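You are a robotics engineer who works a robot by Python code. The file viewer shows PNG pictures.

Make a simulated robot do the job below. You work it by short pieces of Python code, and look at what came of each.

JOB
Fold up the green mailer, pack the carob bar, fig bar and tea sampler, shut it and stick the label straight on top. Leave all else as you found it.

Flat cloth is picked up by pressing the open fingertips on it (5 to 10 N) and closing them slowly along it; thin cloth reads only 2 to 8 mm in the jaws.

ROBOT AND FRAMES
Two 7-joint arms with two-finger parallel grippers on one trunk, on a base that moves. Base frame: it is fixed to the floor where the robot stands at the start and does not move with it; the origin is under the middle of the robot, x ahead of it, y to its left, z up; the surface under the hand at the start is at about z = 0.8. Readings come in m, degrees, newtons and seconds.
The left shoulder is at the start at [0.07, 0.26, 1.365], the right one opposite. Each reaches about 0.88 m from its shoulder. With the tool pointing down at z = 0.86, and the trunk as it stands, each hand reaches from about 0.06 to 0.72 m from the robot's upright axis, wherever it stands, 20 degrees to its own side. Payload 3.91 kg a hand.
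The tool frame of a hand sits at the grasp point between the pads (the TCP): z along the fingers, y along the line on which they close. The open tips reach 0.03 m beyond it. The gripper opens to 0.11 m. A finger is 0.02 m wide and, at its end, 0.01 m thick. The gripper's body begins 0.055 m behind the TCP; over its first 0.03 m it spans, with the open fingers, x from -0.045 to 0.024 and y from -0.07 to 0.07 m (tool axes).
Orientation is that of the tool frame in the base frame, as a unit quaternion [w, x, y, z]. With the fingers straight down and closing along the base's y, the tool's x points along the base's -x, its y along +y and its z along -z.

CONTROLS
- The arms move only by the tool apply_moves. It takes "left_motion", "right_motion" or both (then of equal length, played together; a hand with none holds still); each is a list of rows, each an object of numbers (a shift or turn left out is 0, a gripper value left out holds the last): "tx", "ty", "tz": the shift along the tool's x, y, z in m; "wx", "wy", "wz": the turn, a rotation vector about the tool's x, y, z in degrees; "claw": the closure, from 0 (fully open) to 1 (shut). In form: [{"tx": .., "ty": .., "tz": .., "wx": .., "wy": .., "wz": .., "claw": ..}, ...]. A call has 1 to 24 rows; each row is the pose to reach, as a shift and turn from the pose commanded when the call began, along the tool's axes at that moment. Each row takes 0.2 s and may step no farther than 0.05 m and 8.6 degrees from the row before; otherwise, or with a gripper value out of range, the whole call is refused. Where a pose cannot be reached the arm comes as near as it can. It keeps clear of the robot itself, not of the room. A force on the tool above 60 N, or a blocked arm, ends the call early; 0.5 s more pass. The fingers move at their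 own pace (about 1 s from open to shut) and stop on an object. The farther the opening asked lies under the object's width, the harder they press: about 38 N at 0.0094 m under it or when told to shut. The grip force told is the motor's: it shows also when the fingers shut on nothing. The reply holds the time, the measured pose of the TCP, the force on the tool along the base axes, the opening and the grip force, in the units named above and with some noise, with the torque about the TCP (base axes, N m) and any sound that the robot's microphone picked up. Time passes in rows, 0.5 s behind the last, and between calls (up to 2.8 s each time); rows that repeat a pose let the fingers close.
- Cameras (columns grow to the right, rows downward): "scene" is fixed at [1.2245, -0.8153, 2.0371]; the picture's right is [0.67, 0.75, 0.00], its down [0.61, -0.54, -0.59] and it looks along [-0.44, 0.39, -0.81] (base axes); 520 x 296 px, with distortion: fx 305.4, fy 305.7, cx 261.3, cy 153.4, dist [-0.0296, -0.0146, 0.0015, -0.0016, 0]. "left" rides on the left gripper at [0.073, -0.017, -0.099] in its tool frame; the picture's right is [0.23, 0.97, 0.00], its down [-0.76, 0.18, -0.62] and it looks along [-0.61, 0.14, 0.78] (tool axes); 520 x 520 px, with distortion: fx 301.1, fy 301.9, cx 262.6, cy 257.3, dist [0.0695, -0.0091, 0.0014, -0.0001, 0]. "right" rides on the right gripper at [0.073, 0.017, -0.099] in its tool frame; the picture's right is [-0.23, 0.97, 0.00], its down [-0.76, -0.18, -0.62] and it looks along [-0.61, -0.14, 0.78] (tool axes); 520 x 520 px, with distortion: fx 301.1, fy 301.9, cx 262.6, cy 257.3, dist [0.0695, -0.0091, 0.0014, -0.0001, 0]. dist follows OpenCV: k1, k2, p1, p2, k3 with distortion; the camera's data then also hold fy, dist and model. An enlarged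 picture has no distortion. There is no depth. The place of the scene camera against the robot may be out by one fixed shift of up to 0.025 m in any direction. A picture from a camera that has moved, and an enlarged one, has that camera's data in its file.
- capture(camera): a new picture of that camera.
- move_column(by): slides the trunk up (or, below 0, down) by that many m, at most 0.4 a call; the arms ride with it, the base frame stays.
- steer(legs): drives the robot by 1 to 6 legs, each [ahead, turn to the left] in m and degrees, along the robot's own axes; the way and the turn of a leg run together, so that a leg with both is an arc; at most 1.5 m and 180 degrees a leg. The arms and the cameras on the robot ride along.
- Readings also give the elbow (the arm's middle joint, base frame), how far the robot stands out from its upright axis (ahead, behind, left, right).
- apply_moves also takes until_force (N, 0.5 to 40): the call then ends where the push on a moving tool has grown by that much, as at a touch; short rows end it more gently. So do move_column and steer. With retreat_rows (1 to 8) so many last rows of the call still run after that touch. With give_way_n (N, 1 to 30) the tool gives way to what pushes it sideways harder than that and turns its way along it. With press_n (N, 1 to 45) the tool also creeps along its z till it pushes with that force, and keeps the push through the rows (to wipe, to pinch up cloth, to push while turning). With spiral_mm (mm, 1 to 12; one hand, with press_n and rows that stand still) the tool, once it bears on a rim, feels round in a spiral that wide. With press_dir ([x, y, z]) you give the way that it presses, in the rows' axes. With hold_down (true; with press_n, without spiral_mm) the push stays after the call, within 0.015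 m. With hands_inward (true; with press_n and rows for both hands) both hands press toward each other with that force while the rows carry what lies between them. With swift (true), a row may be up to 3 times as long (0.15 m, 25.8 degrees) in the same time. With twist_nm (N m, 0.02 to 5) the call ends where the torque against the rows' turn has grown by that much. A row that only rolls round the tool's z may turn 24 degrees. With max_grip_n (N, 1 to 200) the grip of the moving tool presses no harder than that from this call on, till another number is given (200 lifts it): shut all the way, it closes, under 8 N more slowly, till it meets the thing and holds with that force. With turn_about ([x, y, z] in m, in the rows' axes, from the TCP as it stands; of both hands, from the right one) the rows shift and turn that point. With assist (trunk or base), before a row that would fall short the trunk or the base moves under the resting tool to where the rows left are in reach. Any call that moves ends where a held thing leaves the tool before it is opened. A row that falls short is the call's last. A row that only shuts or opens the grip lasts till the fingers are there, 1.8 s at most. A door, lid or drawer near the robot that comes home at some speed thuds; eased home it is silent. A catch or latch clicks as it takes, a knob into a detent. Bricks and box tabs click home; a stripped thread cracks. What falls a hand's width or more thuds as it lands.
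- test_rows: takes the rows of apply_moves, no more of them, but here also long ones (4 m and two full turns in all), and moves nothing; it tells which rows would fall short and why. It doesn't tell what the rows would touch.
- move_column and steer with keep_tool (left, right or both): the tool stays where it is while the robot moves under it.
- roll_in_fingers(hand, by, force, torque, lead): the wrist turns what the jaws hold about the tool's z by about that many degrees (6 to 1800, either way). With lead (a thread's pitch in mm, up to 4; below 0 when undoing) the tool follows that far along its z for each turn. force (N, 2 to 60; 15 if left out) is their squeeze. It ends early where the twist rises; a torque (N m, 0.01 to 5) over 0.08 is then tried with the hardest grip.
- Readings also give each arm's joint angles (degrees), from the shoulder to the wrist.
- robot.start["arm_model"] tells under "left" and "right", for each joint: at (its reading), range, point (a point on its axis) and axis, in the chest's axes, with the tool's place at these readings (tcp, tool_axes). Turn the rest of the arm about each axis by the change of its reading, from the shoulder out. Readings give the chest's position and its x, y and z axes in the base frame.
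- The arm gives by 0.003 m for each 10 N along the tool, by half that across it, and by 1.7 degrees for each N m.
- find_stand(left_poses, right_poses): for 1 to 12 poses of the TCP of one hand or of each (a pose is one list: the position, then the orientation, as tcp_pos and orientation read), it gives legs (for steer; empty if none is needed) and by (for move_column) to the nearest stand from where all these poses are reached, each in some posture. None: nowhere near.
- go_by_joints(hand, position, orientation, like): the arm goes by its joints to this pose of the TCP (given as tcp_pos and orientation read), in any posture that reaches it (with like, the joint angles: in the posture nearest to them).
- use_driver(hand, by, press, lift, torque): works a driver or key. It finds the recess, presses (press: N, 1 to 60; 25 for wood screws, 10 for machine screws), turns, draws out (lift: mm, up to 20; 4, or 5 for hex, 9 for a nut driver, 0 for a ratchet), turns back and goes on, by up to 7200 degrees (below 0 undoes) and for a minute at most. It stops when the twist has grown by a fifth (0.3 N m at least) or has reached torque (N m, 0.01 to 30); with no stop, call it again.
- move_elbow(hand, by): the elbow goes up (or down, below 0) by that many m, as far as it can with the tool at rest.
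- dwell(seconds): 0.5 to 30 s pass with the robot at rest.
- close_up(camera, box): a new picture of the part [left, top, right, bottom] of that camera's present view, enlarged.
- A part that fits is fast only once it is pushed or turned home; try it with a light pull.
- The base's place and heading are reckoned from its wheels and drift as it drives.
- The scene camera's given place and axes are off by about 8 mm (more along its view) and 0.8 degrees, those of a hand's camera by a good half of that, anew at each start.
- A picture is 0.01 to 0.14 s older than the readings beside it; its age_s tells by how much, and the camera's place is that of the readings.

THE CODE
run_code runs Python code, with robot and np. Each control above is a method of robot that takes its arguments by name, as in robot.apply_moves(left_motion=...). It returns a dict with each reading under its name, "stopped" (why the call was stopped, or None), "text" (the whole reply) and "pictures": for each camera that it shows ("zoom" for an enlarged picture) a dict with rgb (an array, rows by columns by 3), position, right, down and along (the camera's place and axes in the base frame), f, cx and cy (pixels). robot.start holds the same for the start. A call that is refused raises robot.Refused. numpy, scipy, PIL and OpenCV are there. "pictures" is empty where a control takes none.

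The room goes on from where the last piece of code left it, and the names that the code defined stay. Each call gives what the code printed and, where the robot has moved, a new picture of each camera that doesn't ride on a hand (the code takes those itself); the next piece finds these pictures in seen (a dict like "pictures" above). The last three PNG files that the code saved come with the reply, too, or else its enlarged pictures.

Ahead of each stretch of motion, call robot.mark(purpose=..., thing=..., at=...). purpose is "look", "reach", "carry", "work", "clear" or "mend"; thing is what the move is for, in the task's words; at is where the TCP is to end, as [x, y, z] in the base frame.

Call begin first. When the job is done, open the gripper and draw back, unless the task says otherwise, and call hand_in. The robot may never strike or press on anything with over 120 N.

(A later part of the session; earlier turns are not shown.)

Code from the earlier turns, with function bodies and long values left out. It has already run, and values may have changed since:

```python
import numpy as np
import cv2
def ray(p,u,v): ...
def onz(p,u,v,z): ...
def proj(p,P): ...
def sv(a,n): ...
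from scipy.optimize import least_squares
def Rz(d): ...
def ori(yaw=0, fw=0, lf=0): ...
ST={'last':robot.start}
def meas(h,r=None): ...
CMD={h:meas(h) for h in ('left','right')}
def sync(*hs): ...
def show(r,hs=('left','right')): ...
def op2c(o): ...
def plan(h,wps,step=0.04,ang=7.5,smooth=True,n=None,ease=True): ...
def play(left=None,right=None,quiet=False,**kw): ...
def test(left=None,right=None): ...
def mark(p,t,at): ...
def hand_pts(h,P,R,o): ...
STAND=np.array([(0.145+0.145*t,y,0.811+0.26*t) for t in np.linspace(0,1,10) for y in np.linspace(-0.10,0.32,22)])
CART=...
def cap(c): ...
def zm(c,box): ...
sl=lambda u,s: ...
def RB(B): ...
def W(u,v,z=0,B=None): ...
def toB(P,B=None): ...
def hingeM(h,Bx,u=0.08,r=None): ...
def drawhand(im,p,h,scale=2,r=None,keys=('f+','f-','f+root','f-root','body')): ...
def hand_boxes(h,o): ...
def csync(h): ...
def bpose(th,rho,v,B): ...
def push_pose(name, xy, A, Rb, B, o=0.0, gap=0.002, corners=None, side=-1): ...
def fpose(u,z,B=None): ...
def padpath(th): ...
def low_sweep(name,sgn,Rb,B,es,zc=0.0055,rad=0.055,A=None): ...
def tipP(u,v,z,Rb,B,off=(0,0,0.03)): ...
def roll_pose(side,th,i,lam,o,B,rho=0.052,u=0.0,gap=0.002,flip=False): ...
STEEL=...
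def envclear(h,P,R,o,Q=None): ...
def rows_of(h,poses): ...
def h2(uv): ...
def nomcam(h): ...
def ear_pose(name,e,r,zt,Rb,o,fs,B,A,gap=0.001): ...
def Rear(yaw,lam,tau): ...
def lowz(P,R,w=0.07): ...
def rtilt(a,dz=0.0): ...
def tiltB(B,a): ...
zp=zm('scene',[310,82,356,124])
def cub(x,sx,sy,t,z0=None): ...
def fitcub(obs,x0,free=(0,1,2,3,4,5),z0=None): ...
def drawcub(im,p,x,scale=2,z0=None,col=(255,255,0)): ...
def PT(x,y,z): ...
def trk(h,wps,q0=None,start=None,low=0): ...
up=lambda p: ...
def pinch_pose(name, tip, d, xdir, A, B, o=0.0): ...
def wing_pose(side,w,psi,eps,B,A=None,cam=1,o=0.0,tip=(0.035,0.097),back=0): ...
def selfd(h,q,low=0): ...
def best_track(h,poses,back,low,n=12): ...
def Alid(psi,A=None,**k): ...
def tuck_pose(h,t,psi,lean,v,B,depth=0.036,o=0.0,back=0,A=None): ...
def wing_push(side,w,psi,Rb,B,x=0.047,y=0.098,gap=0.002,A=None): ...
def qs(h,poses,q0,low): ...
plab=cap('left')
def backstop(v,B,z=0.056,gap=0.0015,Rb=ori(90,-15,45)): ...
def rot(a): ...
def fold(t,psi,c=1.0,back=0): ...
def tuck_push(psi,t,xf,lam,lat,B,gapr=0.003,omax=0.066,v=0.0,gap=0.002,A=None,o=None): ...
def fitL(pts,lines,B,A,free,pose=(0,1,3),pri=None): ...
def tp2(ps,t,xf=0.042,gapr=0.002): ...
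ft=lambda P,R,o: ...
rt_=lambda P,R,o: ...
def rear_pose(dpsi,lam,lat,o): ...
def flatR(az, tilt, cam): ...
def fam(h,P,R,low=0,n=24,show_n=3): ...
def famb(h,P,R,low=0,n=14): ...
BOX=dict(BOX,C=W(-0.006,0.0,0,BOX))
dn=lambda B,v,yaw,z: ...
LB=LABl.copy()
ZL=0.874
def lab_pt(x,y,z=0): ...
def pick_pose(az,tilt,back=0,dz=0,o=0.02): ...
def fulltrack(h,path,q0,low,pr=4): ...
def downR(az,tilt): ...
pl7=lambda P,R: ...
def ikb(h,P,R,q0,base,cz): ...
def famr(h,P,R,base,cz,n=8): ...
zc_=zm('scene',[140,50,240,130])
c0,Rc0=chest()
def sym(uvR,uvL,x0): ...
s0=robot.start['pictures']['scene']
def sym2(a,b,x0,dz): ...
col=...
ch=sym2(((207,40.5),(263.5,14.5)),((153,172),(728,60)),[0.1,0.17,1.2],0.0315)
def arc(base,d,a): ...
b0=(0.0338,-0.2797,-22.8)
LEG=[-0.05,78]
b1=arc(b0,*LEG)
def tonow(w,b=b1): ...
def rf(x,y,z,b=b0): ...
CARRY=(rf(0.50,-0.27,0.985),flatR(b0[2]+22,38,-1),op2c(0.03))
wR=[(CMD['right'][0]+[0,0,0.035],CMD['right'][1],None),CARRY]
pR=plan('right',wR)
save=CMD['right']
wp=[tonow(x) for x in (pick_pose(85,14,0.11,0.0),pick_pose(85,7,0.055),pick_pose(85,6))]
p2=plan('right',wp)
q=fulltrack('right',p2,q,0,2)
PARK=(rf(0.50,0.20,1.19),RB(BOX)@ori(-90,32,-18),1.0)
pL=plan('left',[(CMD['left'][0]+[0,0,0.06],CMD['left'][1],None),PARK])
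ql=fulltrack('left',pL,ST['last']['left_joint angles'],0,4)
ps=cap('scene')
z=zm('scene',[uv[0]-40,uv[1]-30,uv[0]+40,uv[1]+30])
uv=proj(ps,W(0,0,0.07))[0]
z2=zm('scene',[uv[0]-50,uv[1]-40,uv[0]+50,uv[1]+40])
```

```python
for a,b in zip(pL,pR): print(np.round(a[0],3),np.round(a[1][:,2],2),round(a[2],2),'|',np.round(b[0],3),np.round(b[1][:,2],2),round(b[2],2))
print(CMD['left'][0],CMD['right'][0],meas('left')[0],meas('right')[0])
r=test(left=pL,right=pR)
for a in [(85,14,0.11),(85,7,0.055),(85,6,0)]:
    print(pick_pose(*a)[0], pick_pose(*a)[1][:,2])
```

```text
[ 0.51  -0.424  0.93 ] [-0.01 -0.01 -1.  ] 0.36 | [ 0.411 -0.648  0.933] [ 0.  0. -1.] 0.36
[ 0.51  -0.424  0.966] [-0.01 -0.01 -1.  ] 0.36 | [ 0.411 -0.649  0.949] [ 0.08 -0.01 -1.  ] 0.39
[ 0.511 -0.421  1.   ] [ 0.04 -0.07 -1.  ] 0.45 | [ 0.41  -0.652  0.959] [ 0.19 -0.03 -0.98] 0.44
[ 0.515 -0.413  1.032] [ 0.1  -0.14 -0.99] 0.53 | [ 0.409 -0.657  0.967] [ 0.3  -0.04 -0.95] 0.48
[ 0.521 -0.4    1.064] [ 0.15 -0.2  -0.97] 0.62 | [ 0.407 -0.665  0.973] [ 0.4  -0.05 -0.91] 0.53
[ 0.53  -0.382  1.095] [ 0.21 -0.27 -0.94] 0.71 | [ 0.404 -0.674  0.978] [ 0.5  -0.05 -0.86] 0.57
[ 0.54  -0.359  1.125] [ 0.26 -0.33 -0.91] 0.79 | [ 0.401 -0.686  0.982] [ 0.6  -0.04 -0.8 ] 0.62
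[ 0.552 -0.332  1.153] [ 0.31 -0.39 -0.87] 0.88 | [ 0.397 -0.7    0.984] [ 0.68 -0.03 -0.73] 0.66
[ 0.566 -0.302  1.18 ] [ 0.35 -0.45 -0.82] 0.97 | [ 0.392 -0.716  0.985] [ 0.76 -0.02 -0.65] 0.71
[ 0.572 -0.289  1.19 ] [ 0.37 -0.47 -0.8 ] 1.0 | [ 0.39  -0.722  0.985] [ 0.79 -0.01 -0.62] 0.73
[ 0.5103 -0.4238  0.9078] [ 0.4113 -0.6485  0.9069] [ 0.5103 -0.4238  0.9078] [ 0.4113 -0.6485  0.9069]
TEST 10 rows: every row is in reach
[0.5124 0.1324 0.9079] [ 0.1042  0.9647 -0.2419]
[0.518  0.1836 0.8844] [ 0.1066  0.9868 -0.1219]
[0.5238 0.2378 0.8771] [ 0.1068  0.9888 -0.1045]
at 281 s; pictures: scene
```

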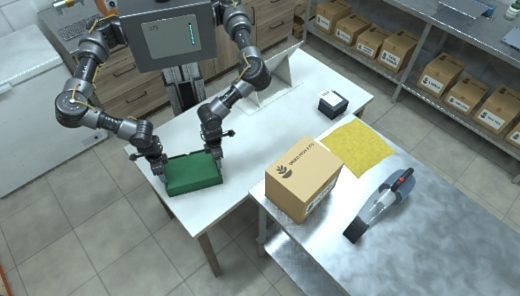

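```python
mark('clear','green mailer',CARRY[0])
r=play(left=pL,right=pR)
ps_box=cap('scene')
uv=proj(ps_box,W(0,0,0.07))[0]
zb0=zm('scene',[uv[0]-43,uv[1]-25,uv[0]+43,uv[1]+25]); sv(zb0['rgb'],'box_zoom.png')
pr0=cap('right'); pl0=cap('left'); sv(np.hstack([pl0['rgb'],pr0['rgb']]),'hands.png')
```

```text
t 284.1 stopped: None
  left [ 0.5734 -0.2895  1.1896] F [0.1, 0.3, -0.3] T [-0.02, 0.01, 0.01] open 0.0 grip 29.3 q [ 113   45 -102  134  -64  -18   89] elb [0.54 0.06 1.44]
  right [ 0.3902 -0.7221  0.9846] F [0.1, -0.4, 0.9] T [-0.01, 0.0, 0.01] open 0.0301 grip 0.2 q [  68   62 -113  125    6  -45   -9] elb [ 0.05 -0.91  1.25]
  >> left joints allow a turn about the tool's z of: [260.0, -80.0] | right joints allow a turn about the tool's z of: [180.0, -160.0]
at 284 s; pictures: scene, box_zoom.png, hands.png
```

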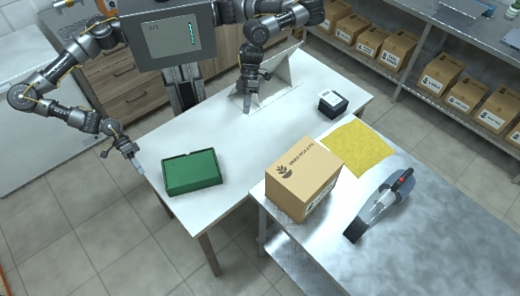

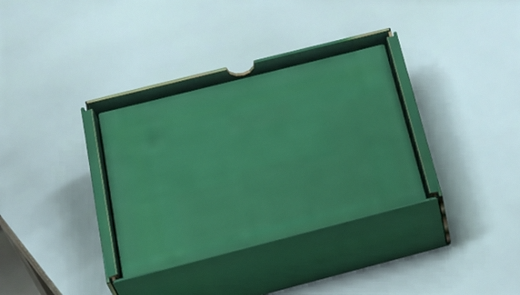

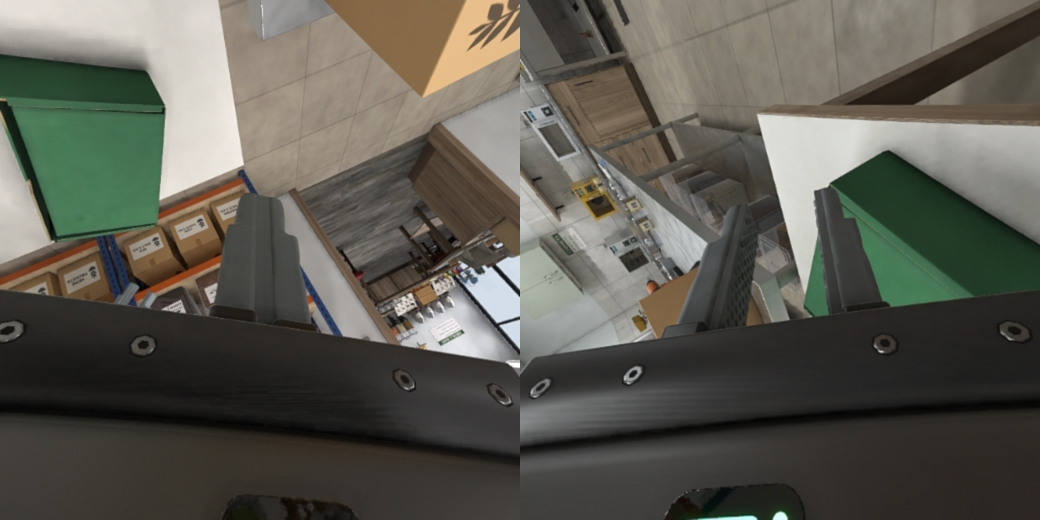

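```python
mark('reach','label',pick_pose(85,6)[0])
r=robot.steer(legs=[LEG]); ST['last']=r; sync(); show(r)
print(r['text'])
pr1=cap('right'); pl1=cap('left'); sv(up(pr1) if not isinstance(up(pr1),dict) else up(pr1)['rgb'],'right1.png')
```

```text
t 288.0 stopped: None
  left [0.1302 0.2279 1.1887] F [-0.3, 0.8, -0.6] T [0.0, 0.01, 0.01] open 0.0 grip 29.5 q [ 113   45 -102  134  -64  -18   89] elb [-0.21  0.28  1.44]
  right [ 0.5059 -0.0557  0.985 ] F [-0.2, -0.3, -0.4] T [0.04, 0.01, 0.0] open 0.0301 grip 0.1 q [  68   62 -113  125    6  -45   -9] elb [ 0.61 -0.44  1.25]
clock: 288.0
left_tcp_pos: [0.1302, 0.2279, 1.1887]
left_orientation: [0.229, 0.295, 0.903, 0.212]
left_contact_force: [-0.3, 0.8, -0.6]
left_torque: [0.0, 0.01, 0.01]
left_opening: 0.0
left_finger_force: 29.5
left_joint angles: [112.6, 44.9, -102.3, 134.4, -63.7, -17.8, 88.9]
left_elbow: [-0.2069, 0.2831, 1.4387]
right_tcp_pos: [0.5059, -0.0557, 0.985]
right_orientation: [-0.432, 0.892, -0.116, 0.058]
right_contact_force: [-0.2, -0.3, -0.4]
right_torque: [0.04, 0.01, 0.0]
right_opening: 0.0301
right_finger_force: 0.1
right_joint angles: [68.4, 61.6, -112.6, 125.1, 6.1, -45.1, -8.8]
right_elbow: [0.6094, -0.4354, 1.2503]
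trunk travel left (down, up): [-0.844, 0.096]
robot x, y, heading: [-0.0088, -0.2924, 53.2]
stands out: [0.539, 0.284, 0.576, 0.655]
chest position: [-0.0093, -0.2909, 1.3355]
chest axes: [[0.5997, 0.8003, 0.0001], [-0.8003, 0.5997, 0.0006], [0.0005, -0.0004, 1.0]]
at 288 s; pictures: scene, right1.png
```

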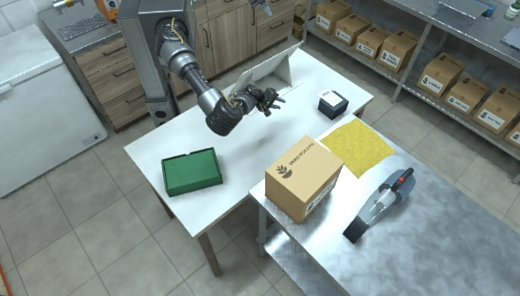

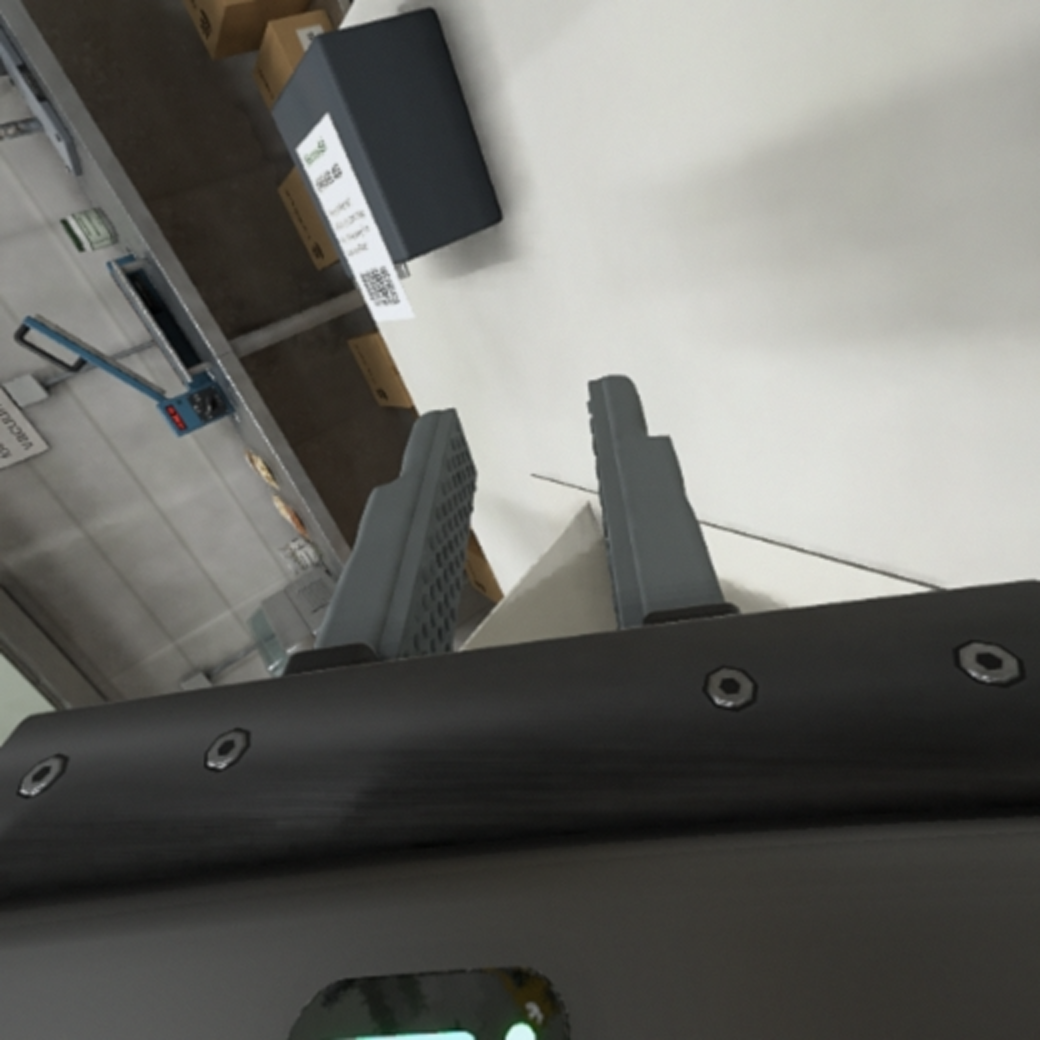

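```python
def labcorn(): return np.array([lab_pt(sx*0.05715,sy*0.0381) for sx,sy in ((-1,-1),(1,-1),(1,1),(-1,1))])
print(np.round(proj(pr1,labcorn())*2+0.5,1))
uv=proj(pr1,lab_pt(0,0))[0]
zl1=zm('right',[120,45,250,175]); 
im=up(zl1); im=im['rgb'] if isinstance(im,dict) else im
im=im.copy()
for q in proj(zl1,labcorn())*2+0.5: cv2.drawMarker(im,(int(q[0]),int(q[1])),(255,0,0),cv2.MARKER_CROSS,13,1)
sv(im,'zl1.png')
print(np.round(proj(zl1,labcorn())*2+0.5,1))
pA=plan('right',[pick_pose(85,14,0.11,o=0.025),pick_pose(85,7,0.055,o=0.02),pick_pose(85,6)])
r=test(right=pA)
q=fulltrack('right',pA,ST['last']['right_joint angles'],0,pr=2)
```

```text
[[414.2 339.6]
 [327.8 147.9]
 [298.2 181.5]
 [376.7 344. ]]
[[689.4 979.9]
 [356.5 236.2]
 [238.1 367. ]
 [538.7 998.3]]
TEST 9 rows: every row is in reach
    [ 0.51 -0.03  0.98] [  66   59 -112  121   12  -42  -13] e 0.000 [ 0.61 -0.42  1.23] 0.145
    [0.51 0.04 0.95] [  60   48 -110  105   25  -32  -20] e 0.000 [ 0.59 -0.37  1.19] 0.154
    [0.51 0.11 0.92] [  55   37 -109   85   33  -18  -20] e 0.000 [ 0.56 -0.31  1.14] 0.163
    [0.52 0.18 0.88] [  48   21 -104   53   40   -2  -14] e 0.000 [ 0.49 -0.24  1.09] 0.159
    [0.52 0.24 0.88] [ 47   5 -97  20  37  14  -7] e 0.000 [ 0.4  -0.17  1.07] 0.072
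  worst 0.000 clr 0.072
at 288 s; pictures: scene, zl1.png
```

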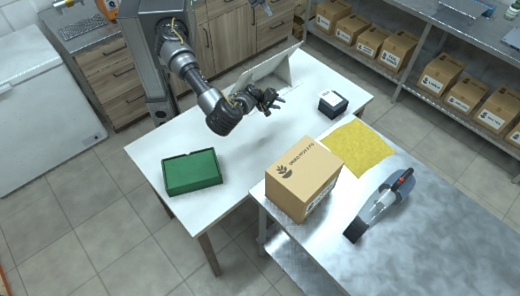

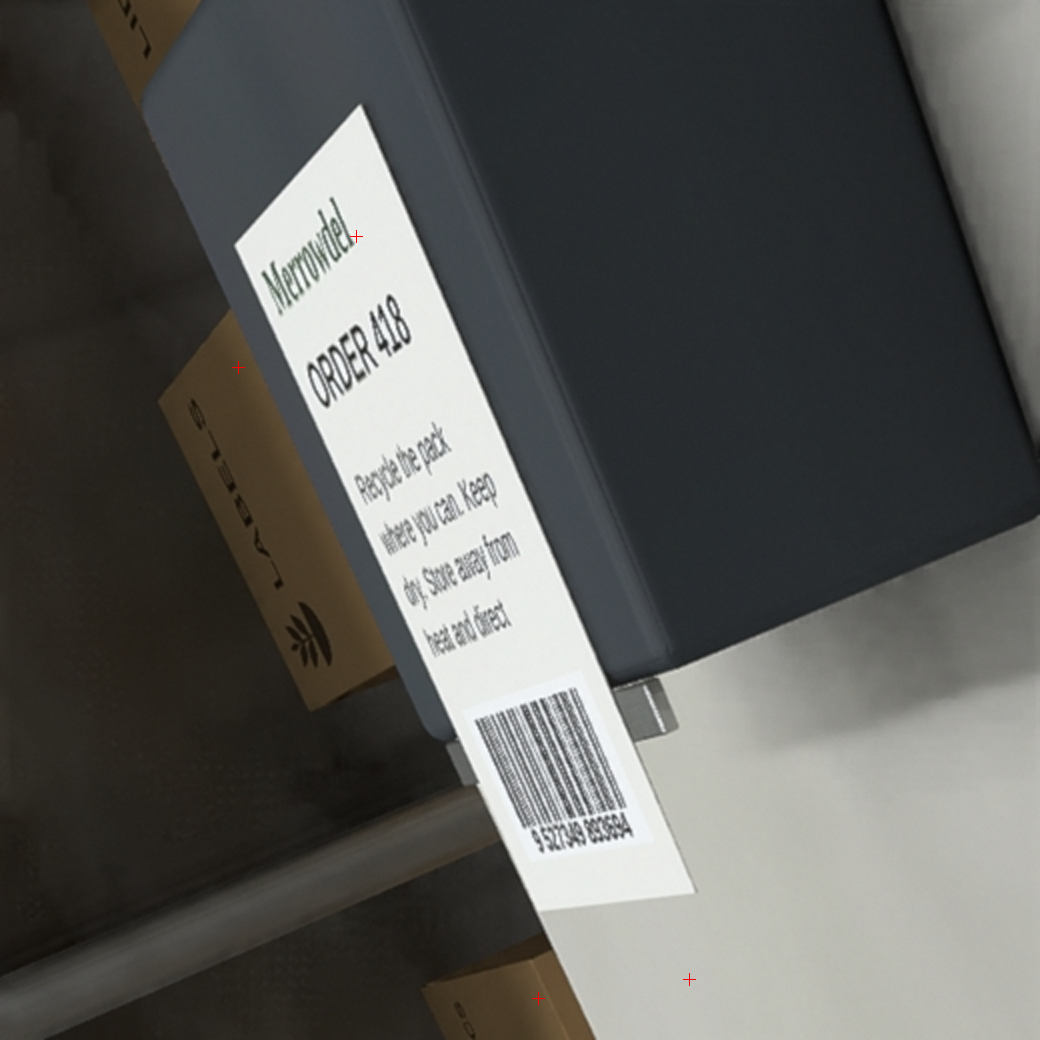

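```python
LOBS=[(zl1,{0:(696,892),1:(361,103),2:(234,244),3:(540,911)})]
def fitlab(obs,free=(0,1,2),x0=None):
    b=np.array([LB[0],LB[1],LB[2],ZL,0.1143,0.0762]) if x0 is None else np.array(x0); free=list(free)
    def cs(b): return np.array([np.array([b[0],b[1],b[3]])+Rz(b[2])@np.array([sx*b[4]/2,sy*b[5]/2,0]) for sx,sy in ((-1,-1),(1,-1),(1,1),(-1,1))])
    def f(x):
        bb=b.copy(); bb[free]=x; C=cs(bb); out=[]
        for p,d in obs:
            for k,uv in d.items(): out+=list((proj(p,C[k])[0]-h2(uv))*600/max(600,p['f']))
        return out
    s=least_squares(f,b[free],x_scale=np.array([.01,.01,3,.01,.01,.01])[free]); bb=b.copy(); bb[free]=s.x
    print(np.round(bb,4),'res',np.round(s.fun,1)); return bb
LB0=LB.copy()
_=fitlab(LOBS); _=fitlab(LOBS,(0,1,2,3)); _=fitlab(LOBS,(0,1,2,4,5))
for k,uv in LOBS[0][1].items(): print(k,np.round(onz(zl1,*h2(uv),ZL),4), np.round(labcorn()[k],4))
for uv in [(661,679),(679,731),(614,690),(632,741)]: print('bar',np.round(onz(zl1,*h2(uv),ZL-0.001),4))
# printer bottom corners
for uv in [(433,8),(502,221)]: print('prn',np.round(onz(pr1,*h2(uv),0.8005),4))
```

```text
[ 0.5866  0.2602 -2.8217  0.874   0.1143  0.0762] res [ 1.2  2.5 -1.  -1.8 -2.3 -0.6 -0.8  2.4]
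[ 0.5877  0.2693 -2.7537  0.8699  0.1143  0.0762] res [ 0.6 -0.3  0.2  0.  -0.4  0.3 -0.6  0. ]
[ 0.5868  0.2583 -2.7164  0.874   0.1115  0.0727] res [ 0.3 -0.2 -0.1  0.2 -0.1 -0.1 -0.   0.1]
0 [0.5294 0.2252 0.874 ] [0.5161 0.2436 0.874 ]
1 [0.6408 0.219  0.874 ] [0.6304 0.2412 0.874 ]
2 [0.6441 0.2919 0.874 ] [0.6319 0.3174 0.874 ]
3 [0.5329 0.2971 0.874 ] [0.5176 0.3198 0.874 ]
bar [0.5594 0.2063 0.873 ]
bar [0.552  0.2079 0.873 ]
bar [0.5607 0.2245 0.873 ]
bar [0.5532 0.2262 0.873 ]
prn [0.6665 0.2002 0.8005]
prn [0.5602 0.2065 0.8005]
at 288 s; pictures: none, as the robot has not moved
```

```python
bb=fitlab(LOBS,(0,1,2,3))
LB=LB0.copy(); LB[:3]=bb[:3]; ZL0=ZL; ZL=bb[3]
dth=LB[2]-LB0[2]
def drift(Q): return (np.atleast_2d(Q)-np.r_[LB0[:2],0])@Rz(dth).T+np.r_[LB[:2],0]
print('base true-ish', drift(np.array([-0.0088,-0.2924,0])), dth)
STAND0,CART0,STEEL0=STAND.copy(),CART.copy(),STEEL.copy()
STAND,CART,STEEL=drift(STAND0),drift(CART0),drift(STEEL0)
pA=plan('right',[pick_pose(85,14,0.11,o=0.025),pick_pose(85,7,0.055,o=0.02),pick_pose(85,6)])
r=test(right=pA)
q=fulltrack('right',pA,ST['last']['right_joint angles'],0,pr=2)
for x in pA: print(np.round(x[0],3),envclear('right',x[0],x[1],0.02,STAND),envclear('right',x[0],x[1],0.02,STEEL),envclear('right',x[0],x[1],0.02,CART), 'lowest %.3f'%hand_pts('right',x[0],x[1],0.02)[:,2].min())
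```

```text
[ 0.5877  0.2693 -2.7537  0.8699  0.1143  0.0762] res [ 0.6 -0.3  0.2  0.  -0.4  0.3 -0.6  0. ]
base true-ish [[-0.0108 -0.2873  0.    ]] -1.5879958353765586
TEST 9 rows: every row is in reach
    [ 0.51 -0.03  0.98] [  65   59 -112  121   13  -42  -13] e 0.000 [ 0.6  -0.42  1.23] 0.142
    [0.51 0.04 0.94] [  59   49 -110  105   26  -32  -20] e 0.000 [ 0.59 -0.37  1.19] 0.150
    [0.52 0.11 0.91] [  54   37 -109   84   34  -18  -20] e 0.000 [ 0.56 -0.31  1.14] 0.161
    [0.53 0.17 0.88] [  48   21 -104   52   41   -2  -13] e 0.000 [ 0.49 -0.25  1.09] 0.159
    [0.54 0.23 0.87] [ 46   5 -97  19  38  13  -6] e 0.000 [ 0.41 -0.18  1.07] 0.072
  worst 0.000 clr 0.072
[ 0.507 -0.035  0.976] wrist 151 cam 193 cam 177 lowest 0.942
[0.51 0.   0.96] wrist 149 cam 176 cam 159 lowest 0.927
[0.513 0.035 0.944] wrist 149 cam 159 cam 142 lowest 0.913
[0.516 0.07  0.928] wrist 152 cam 145 cam 129 lowest 0.896
[0.52  0.105 0.912] wrist 160 cam 134 cam 118 lowest 0.875
[0.524 0.14  0.895] wrist 174 cam 127 cam 112 lowest 0.852
[0.529 0.175 0.88 ] wrist 193 cam 122 cam 107 lowest 0.832
[0.534 0.212 0.874] wrist 201 cam 120 cam 103 lowest 0.825
[0.536 0.228 0.873] wrist 204 cam 120 cam 102 lowest 0.824
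at 288 s; pictures: scene
```

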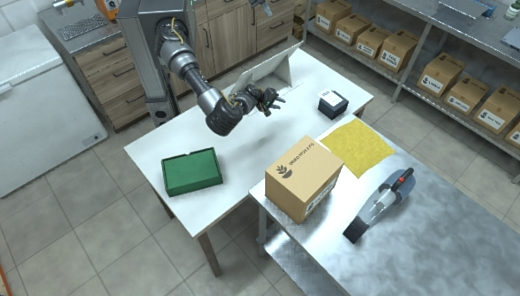

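```python
mark('reach','label',pick_pose(85,6)[0])
pA=plan('right',[pick_pose(85,14,0.11,o=0.025),pick_pose(85,7,0.052,o=0.02)])
r=play(right=pA)
pr2=cap('right')
def U(p):
    im=up(p); return (im['rgb'] if isinstance(im,dict) else im).copy()
def labov(p,name):
    im=U(p)
    for q in proj(p,labcorn())*2+0.5:
        if abs(q).max()<3000: cv2.drawMarker(im,(int(q[0]),int(q[1])),(255,0,0),cv2.MARKER_CROSS,13,1)
    sv(im,name)
labov(pr2,'r2.png'); print(np.round(proj(pr2,labcorn())*2+0.5,1)); print(r['chest position'])
```

```text
t 290.0 stopped: None
  right [0.5297 0.1763 0.8801] F [0.2, 1.3, -0.3] T [-0.01, 0.0, -0.01] open 0.0201 grip 0.1 q [  48   21 -103   51   40   -2  -14] elb [ 0.48 -0.25  1.08]
  >> right joints allow a turn about the tool's z of: [310.0, -180.0]
[[ 541.6  401.2]
 [ 398.9 -223.7]
 [ 421.3  -88.9]
 [ 518.9  328.4]]
[-0.0094, -0.292, 1.3355]
at 290 s; pictures: scene, r2.png
```

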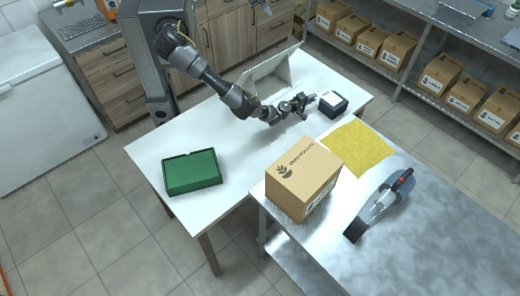

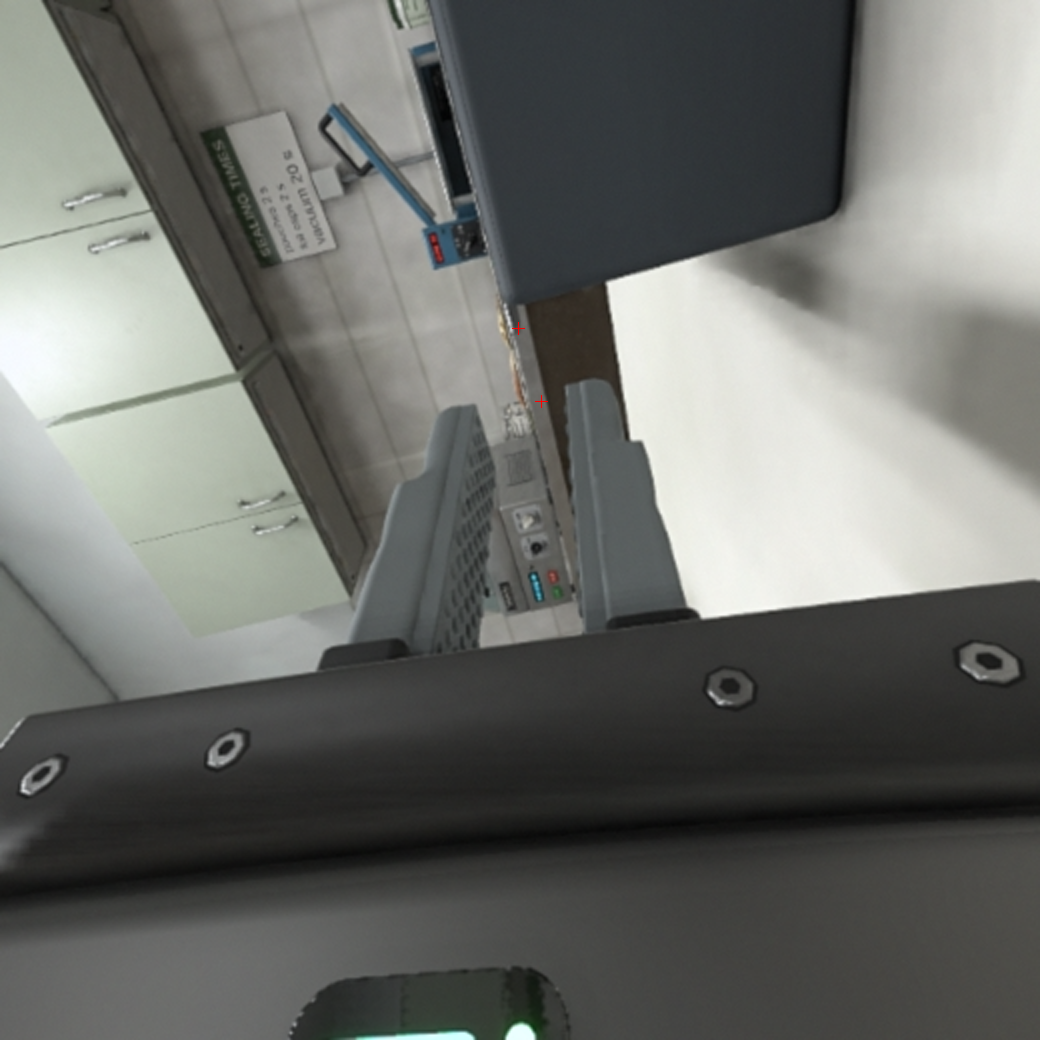

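```python
print(pr2['position'])
z2=zm('right',[215,120,315,220]); labov(z2,'z2.png')
uv=proj(ps,np.array([0.53,0.25,0.874]))[0]
zs=zm('scene',[uv[0]-36,uv[1]-22,uv[0]+50,uv[1]+27]); sv(U(zs),'zs.png')
```

```text
[0.5869 0.0703 0.8746]
at 290 s; pictures: z2.png, zs.png
```

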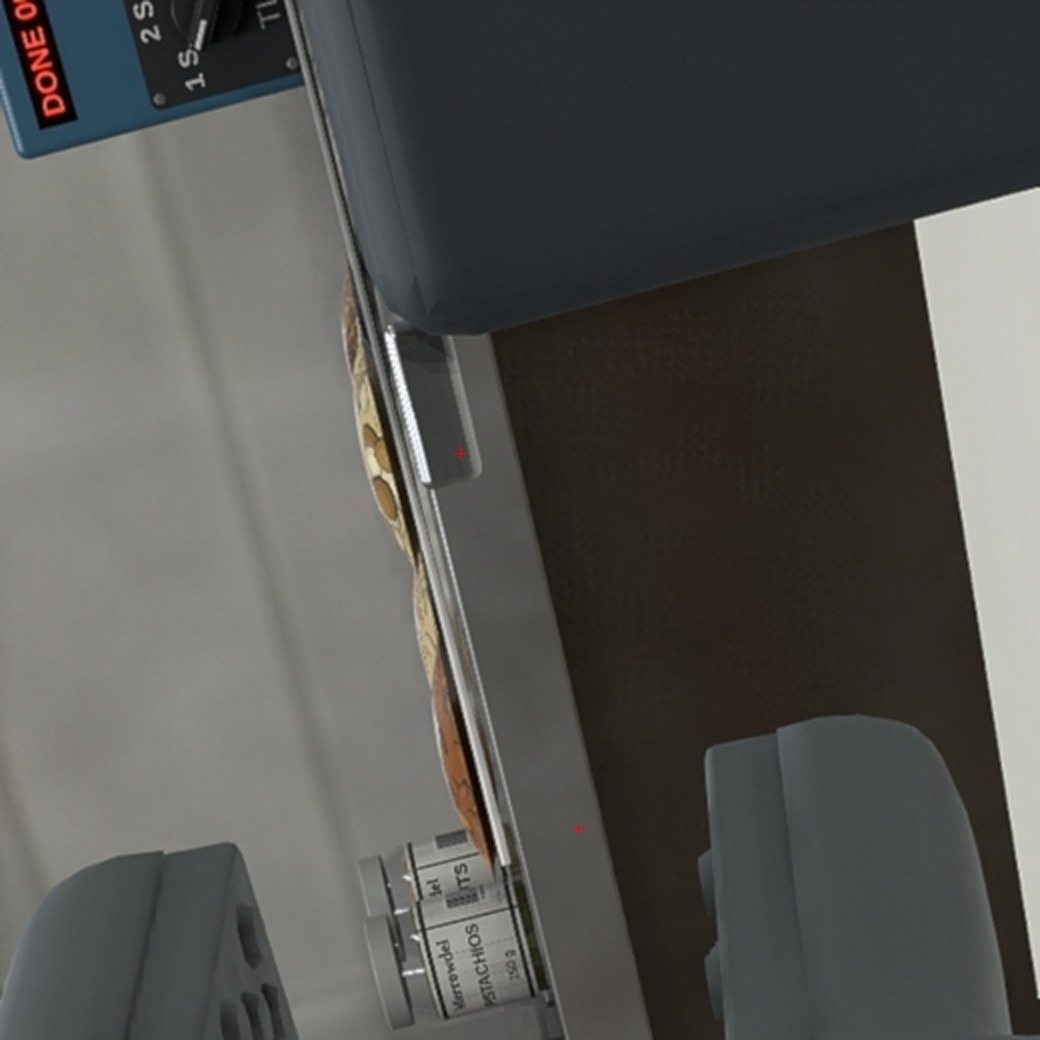

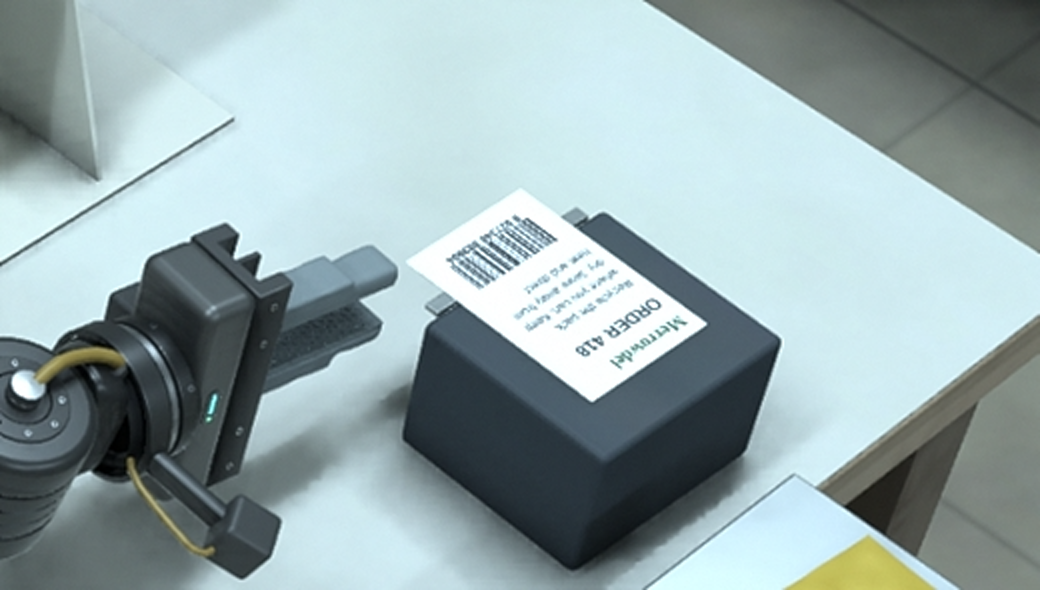

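```python
def tri2(obs):
    A=np.zeros((3,3));b=np.zeros(3);L=[]
    for p,uv in obs:
        o,w=ray(p,*h2(uv)); w=w/np.linalg.norm(w); M=np.eye(3)-np.outer(w,w); A+=M;b+=M@o;L.append((o,M))
    X=np.linalg.solve(A,b); return X,[round(float(np.linalg.norm(M@(X-o))),4) for o,M in L]
print('corner',tri2([(zl1,(696,892)),(z2,(505,865))]))
print('bar top front',tri2([(zl1,(665,735)),(z2,(431,487))]))
print('bar bot front',tri2([(zl1,(679,731)),(z2,(481,475))]))
print('bar top back',tri2([(zl1,(648,680)),(z2,(388,330))]))
for y in (0.22,0.225,0.23,0.235):
    o,w=ray(z2,*h2((505,865))); print(y,o+w*(y-o[1])/w[1], end=' | ')
    o,w=ray(z2,*h2((431,487))); print(o+w*(y-0.018-o[1])/w[1])
# finger tips as seen
P,R=meas('right')
for nm,pt in (('low tip',(0.01,0.01,0.03)),('up tip',(0.01,-0.01,0.03))):
    print(nm,np.round(P+R@np.array(pt),4),proj(z2,P+R@np.array(pt))[0]*2+0.5)
```

```text
corner (array([0.5298, 0.2266, 0.8739]), [0.0007, 0.0007])
bar top front (array([0.5527, 0.2138, 0.8731]), [0.0006, 0.0006])
bar bot front (array([0.5525, 0.214 , 0.8708]), [0.0007, 0.0007])
bar top back (array([0.5604, 0.2104, 0.8734]), [0.0005, 0.0005])
0.22 [0.5328 0.22   0.8743] | [0.556  0.202  0.8735]
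0.225 [0.531  0.225  0.8743] | [0.5548 0.207  0.8735]
0.23 [0.5292 0.23   0.8743] | [0.5536 0.212  0.8734]
0.235 [0.5274 0.235  0.8742] | [0.5525 0.217  0.8734]
low tip [0.5436 0.2032 0.8665] [653.8293 721.1797]
up tip [0.5439 0.2056 0.8864] [211.073  810.5579]
at 290 s; pictures: none, as the robot has not moved
```

```python
ZL=0.874
c0=np.array([0.5295,0.228,0]); LB[:2]=(c0+Rz(LB[2])@np.array([0.05715,0.0381,0]))[:2]
def pick_pose(az,tilt,back=0,dz=0,o=0.02,ov=0.022,xi=0.0098):
    R=flatR(az+LB[2],tilt,-1); tip=lab_pt(-0.05715+xi,-0.0381+ov,dz); return tip-R[:,2]*(0.03+back),R,op2c(o)
for tl in (2,3,4):
    pB=plan('right',[pick_pose(85,tl,0,dz=0.003,o=0.016)],step=0.02)
    test(right=pB); fulltrack('right',pB,ST['last']['right_joint angles'],0,pr=9)
    x=pB[-1]; print(np.round(x[0],4),'lowest %.3f'%hand_pts('right',x[0],x[1],0.02)[:,2].min(), 'tip corners',np.round(x[0]+x[1]@np.array([0.01,0,0.03]),4),np.round(x[0]+x[1]@np.array([-0.01,0,0.03]),4))
```

```text
TEST 4 rows: every row is in reach
    [0.53 0.19 0.88] [  47   19 -102   46   40    1  -13] e 0.000 [ 0.47 -0.24  1.08] 0.154
    [0.54 0.22 0.88] [ 44   2 -87  13  39  23 -12] e 0.000 [ 0.39 -0.17  1.06] 0.054
  worst 0.000 clr 0.054
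[0.5363 0.2198 0.878 ] lowest 0.825 tip corners [0.5503 0.2482 0.877 ] [0.5304 0.2509 0.877 ]
TEST 4 rows: every row is in reach
    [0.53 0.19 0.88] [  47   19 -102   47   40    1  -13] e 0.000 [ 0.47 -0.24  1.08] 0.154
    [0.54 0.22 0.88] [ 45   5 -94  18  40  17  -8] e 0.000 [ 0.4  -0.18  1.06] 0.071
  worst 0.000 clr 0.071
[0.5363 0.2198 0.8786] lowest 0.827 tip corners [0.5503 0.2482 0.877 ] [0.5304 0.2509 0.877 ]
TEST 4 rows: every row is in reach
    [0.53 0.19 0.88] [  47   19 -102   47   40    0  -13] e 0.000 [ 0.47 -0.24  1.08] 0.155
    [0.54 0.22 0.88] [ 46   8 -97  24  40  12  -8] e 0.000 [ 0.42 -0.19  1.07] 0.088
  worst 0.000 clr 0.088
[0.5363 0.2199 0.8791] lowest 0.828 tip corners [0.5503 0.2482 0.877 ] [0.5304 0.2509 0.877 ]
at 290 s; pictures: scene
```

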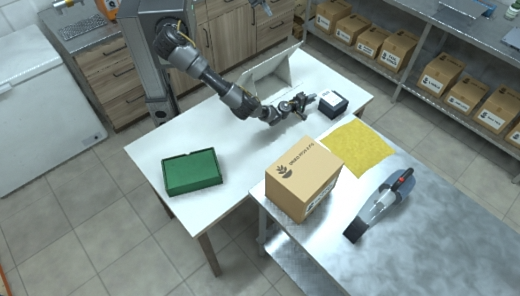

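```python
PK=pick_pose(85,3.5,0,dz=0.004,o=0.018)
mark('reach','label',PK[0])
r=play(right=plan('right',[PK],step=0.02))
pr3=cap('right'); z3=zm('right',[205,140,335,270]); labov(z3,'z3.png')
zs=zm('scene',[uv[0]-36,uv[1]-22,uv[0]+50,uv[1]+27]); sv(U(zs),'zs.png')
```

```text
t 291.5 stopped: None
  right [0.5364 0.2208 0.8781] F [-0.3, -0.9, 0.6] T [-0.05, 0.0, 0.0] open 0.018 grip 0.1 q [ 45   8 -96  24  39  13  -9] elb [ 0.42 -0.19  1.07]
  >> right joints allow a turn about the tool's z of: [310.0, -170.0]
at 292 s; pictures: scene, z3.png, zs.png
```

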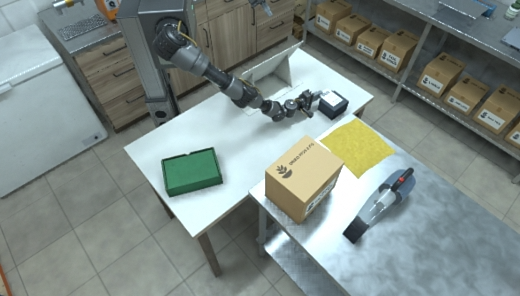

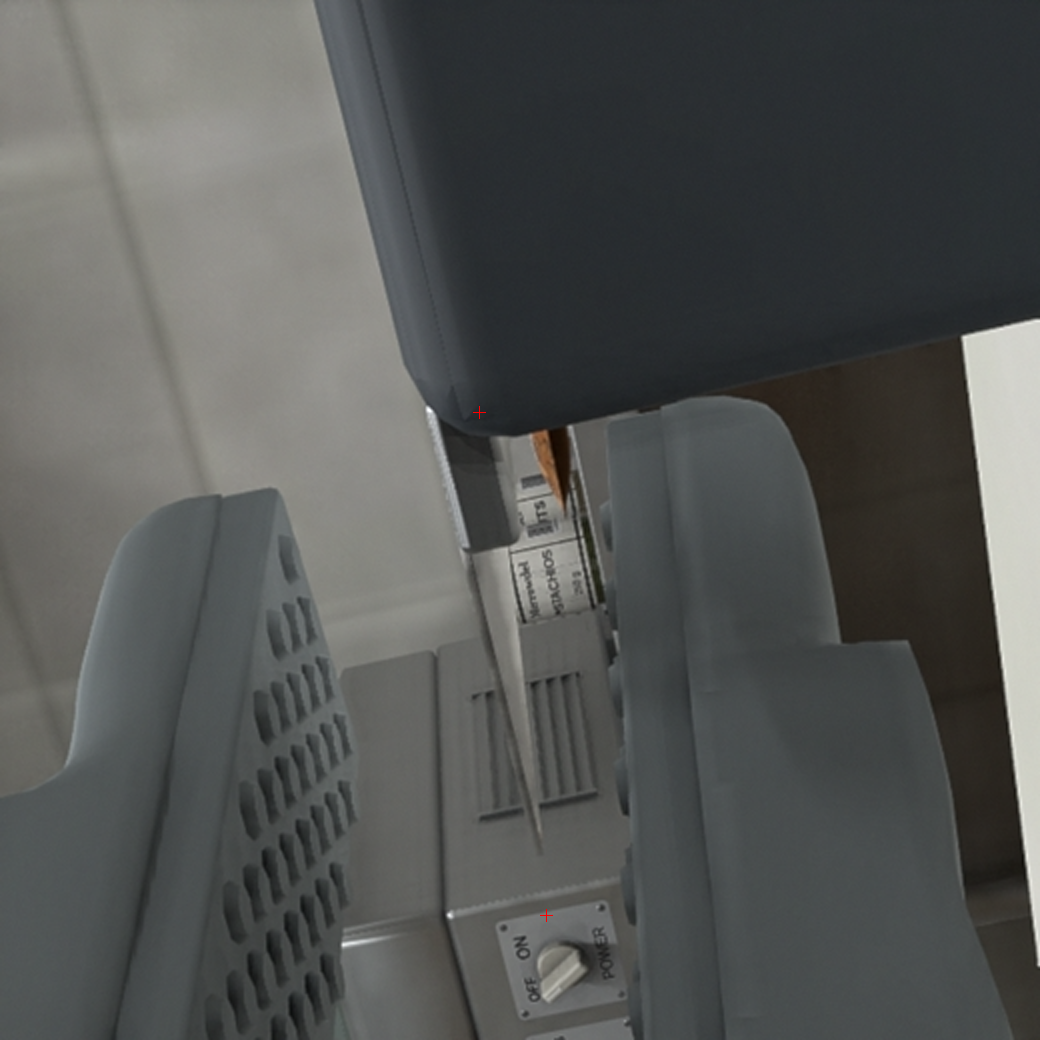

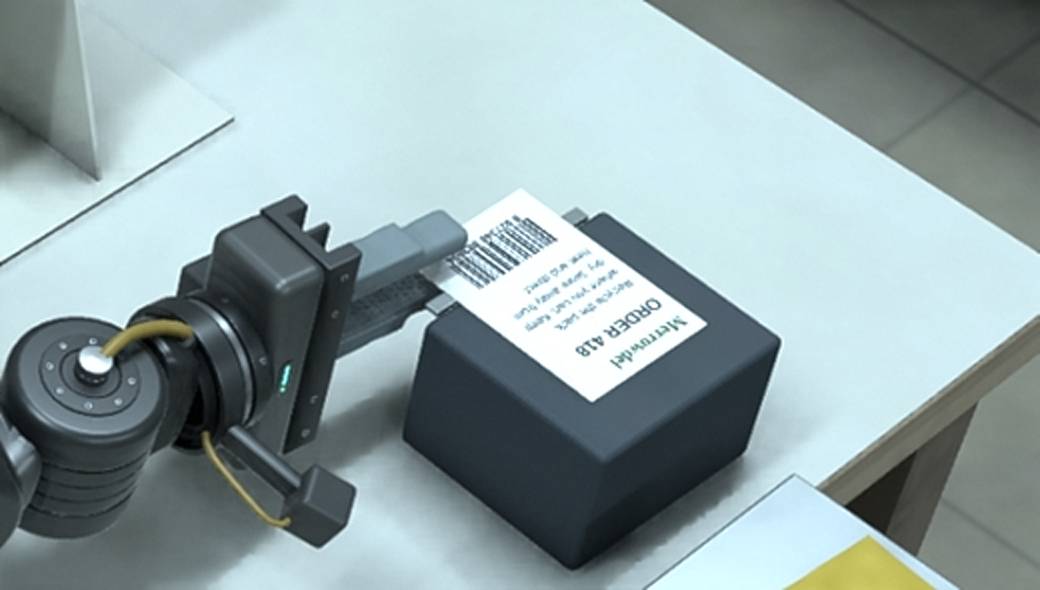

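```python
print('corner',tri2([(zl1,(696,892)),(z2,(505,865)),(z3,(540,853))]), tri2([(z2,(505,865)),(z3,(540,853))]))
mark('reach','label',PK[0])
P,R=CMD['right']
r=play(right=[(P-[0,0,0.001],R,op2c(0.009)),(P-[0,0,0.001],R,1.0),(P-[0,0,0.001],R,1.0)],max_grip_n=30)
z4=zm('right',[205,140,335,270]); labov(z4,'z4.png')
zs=zm('scene',[uv[0]-36,uv[1]-22,uv[0]+50,uv[1]+27]); sv(U(zs),'zs.png')
```

```text
corner (array([0.5299, 0.2305, 0.8733]), [0.0017, 0.0012, 0.0019]) (array([0.5233, 0.2466, 0.8744]), [0.0001, 0.0001])
t 292.8 stopped: None
  right [0.5361 0.2211 0.878 ] F [0.6, 1.2, 2.3] T [0.2, -0.1, -0.02] open 0.0 grip 35.8 q [ 44   5 -92  19  40  17 -10] elb [ 0.4  -0.18  1.06]
  >> right joints allow a turn about the tool's z of: [300.0, -170.0]
at 293 s; pictures: scene, z4.png, zs.png
```

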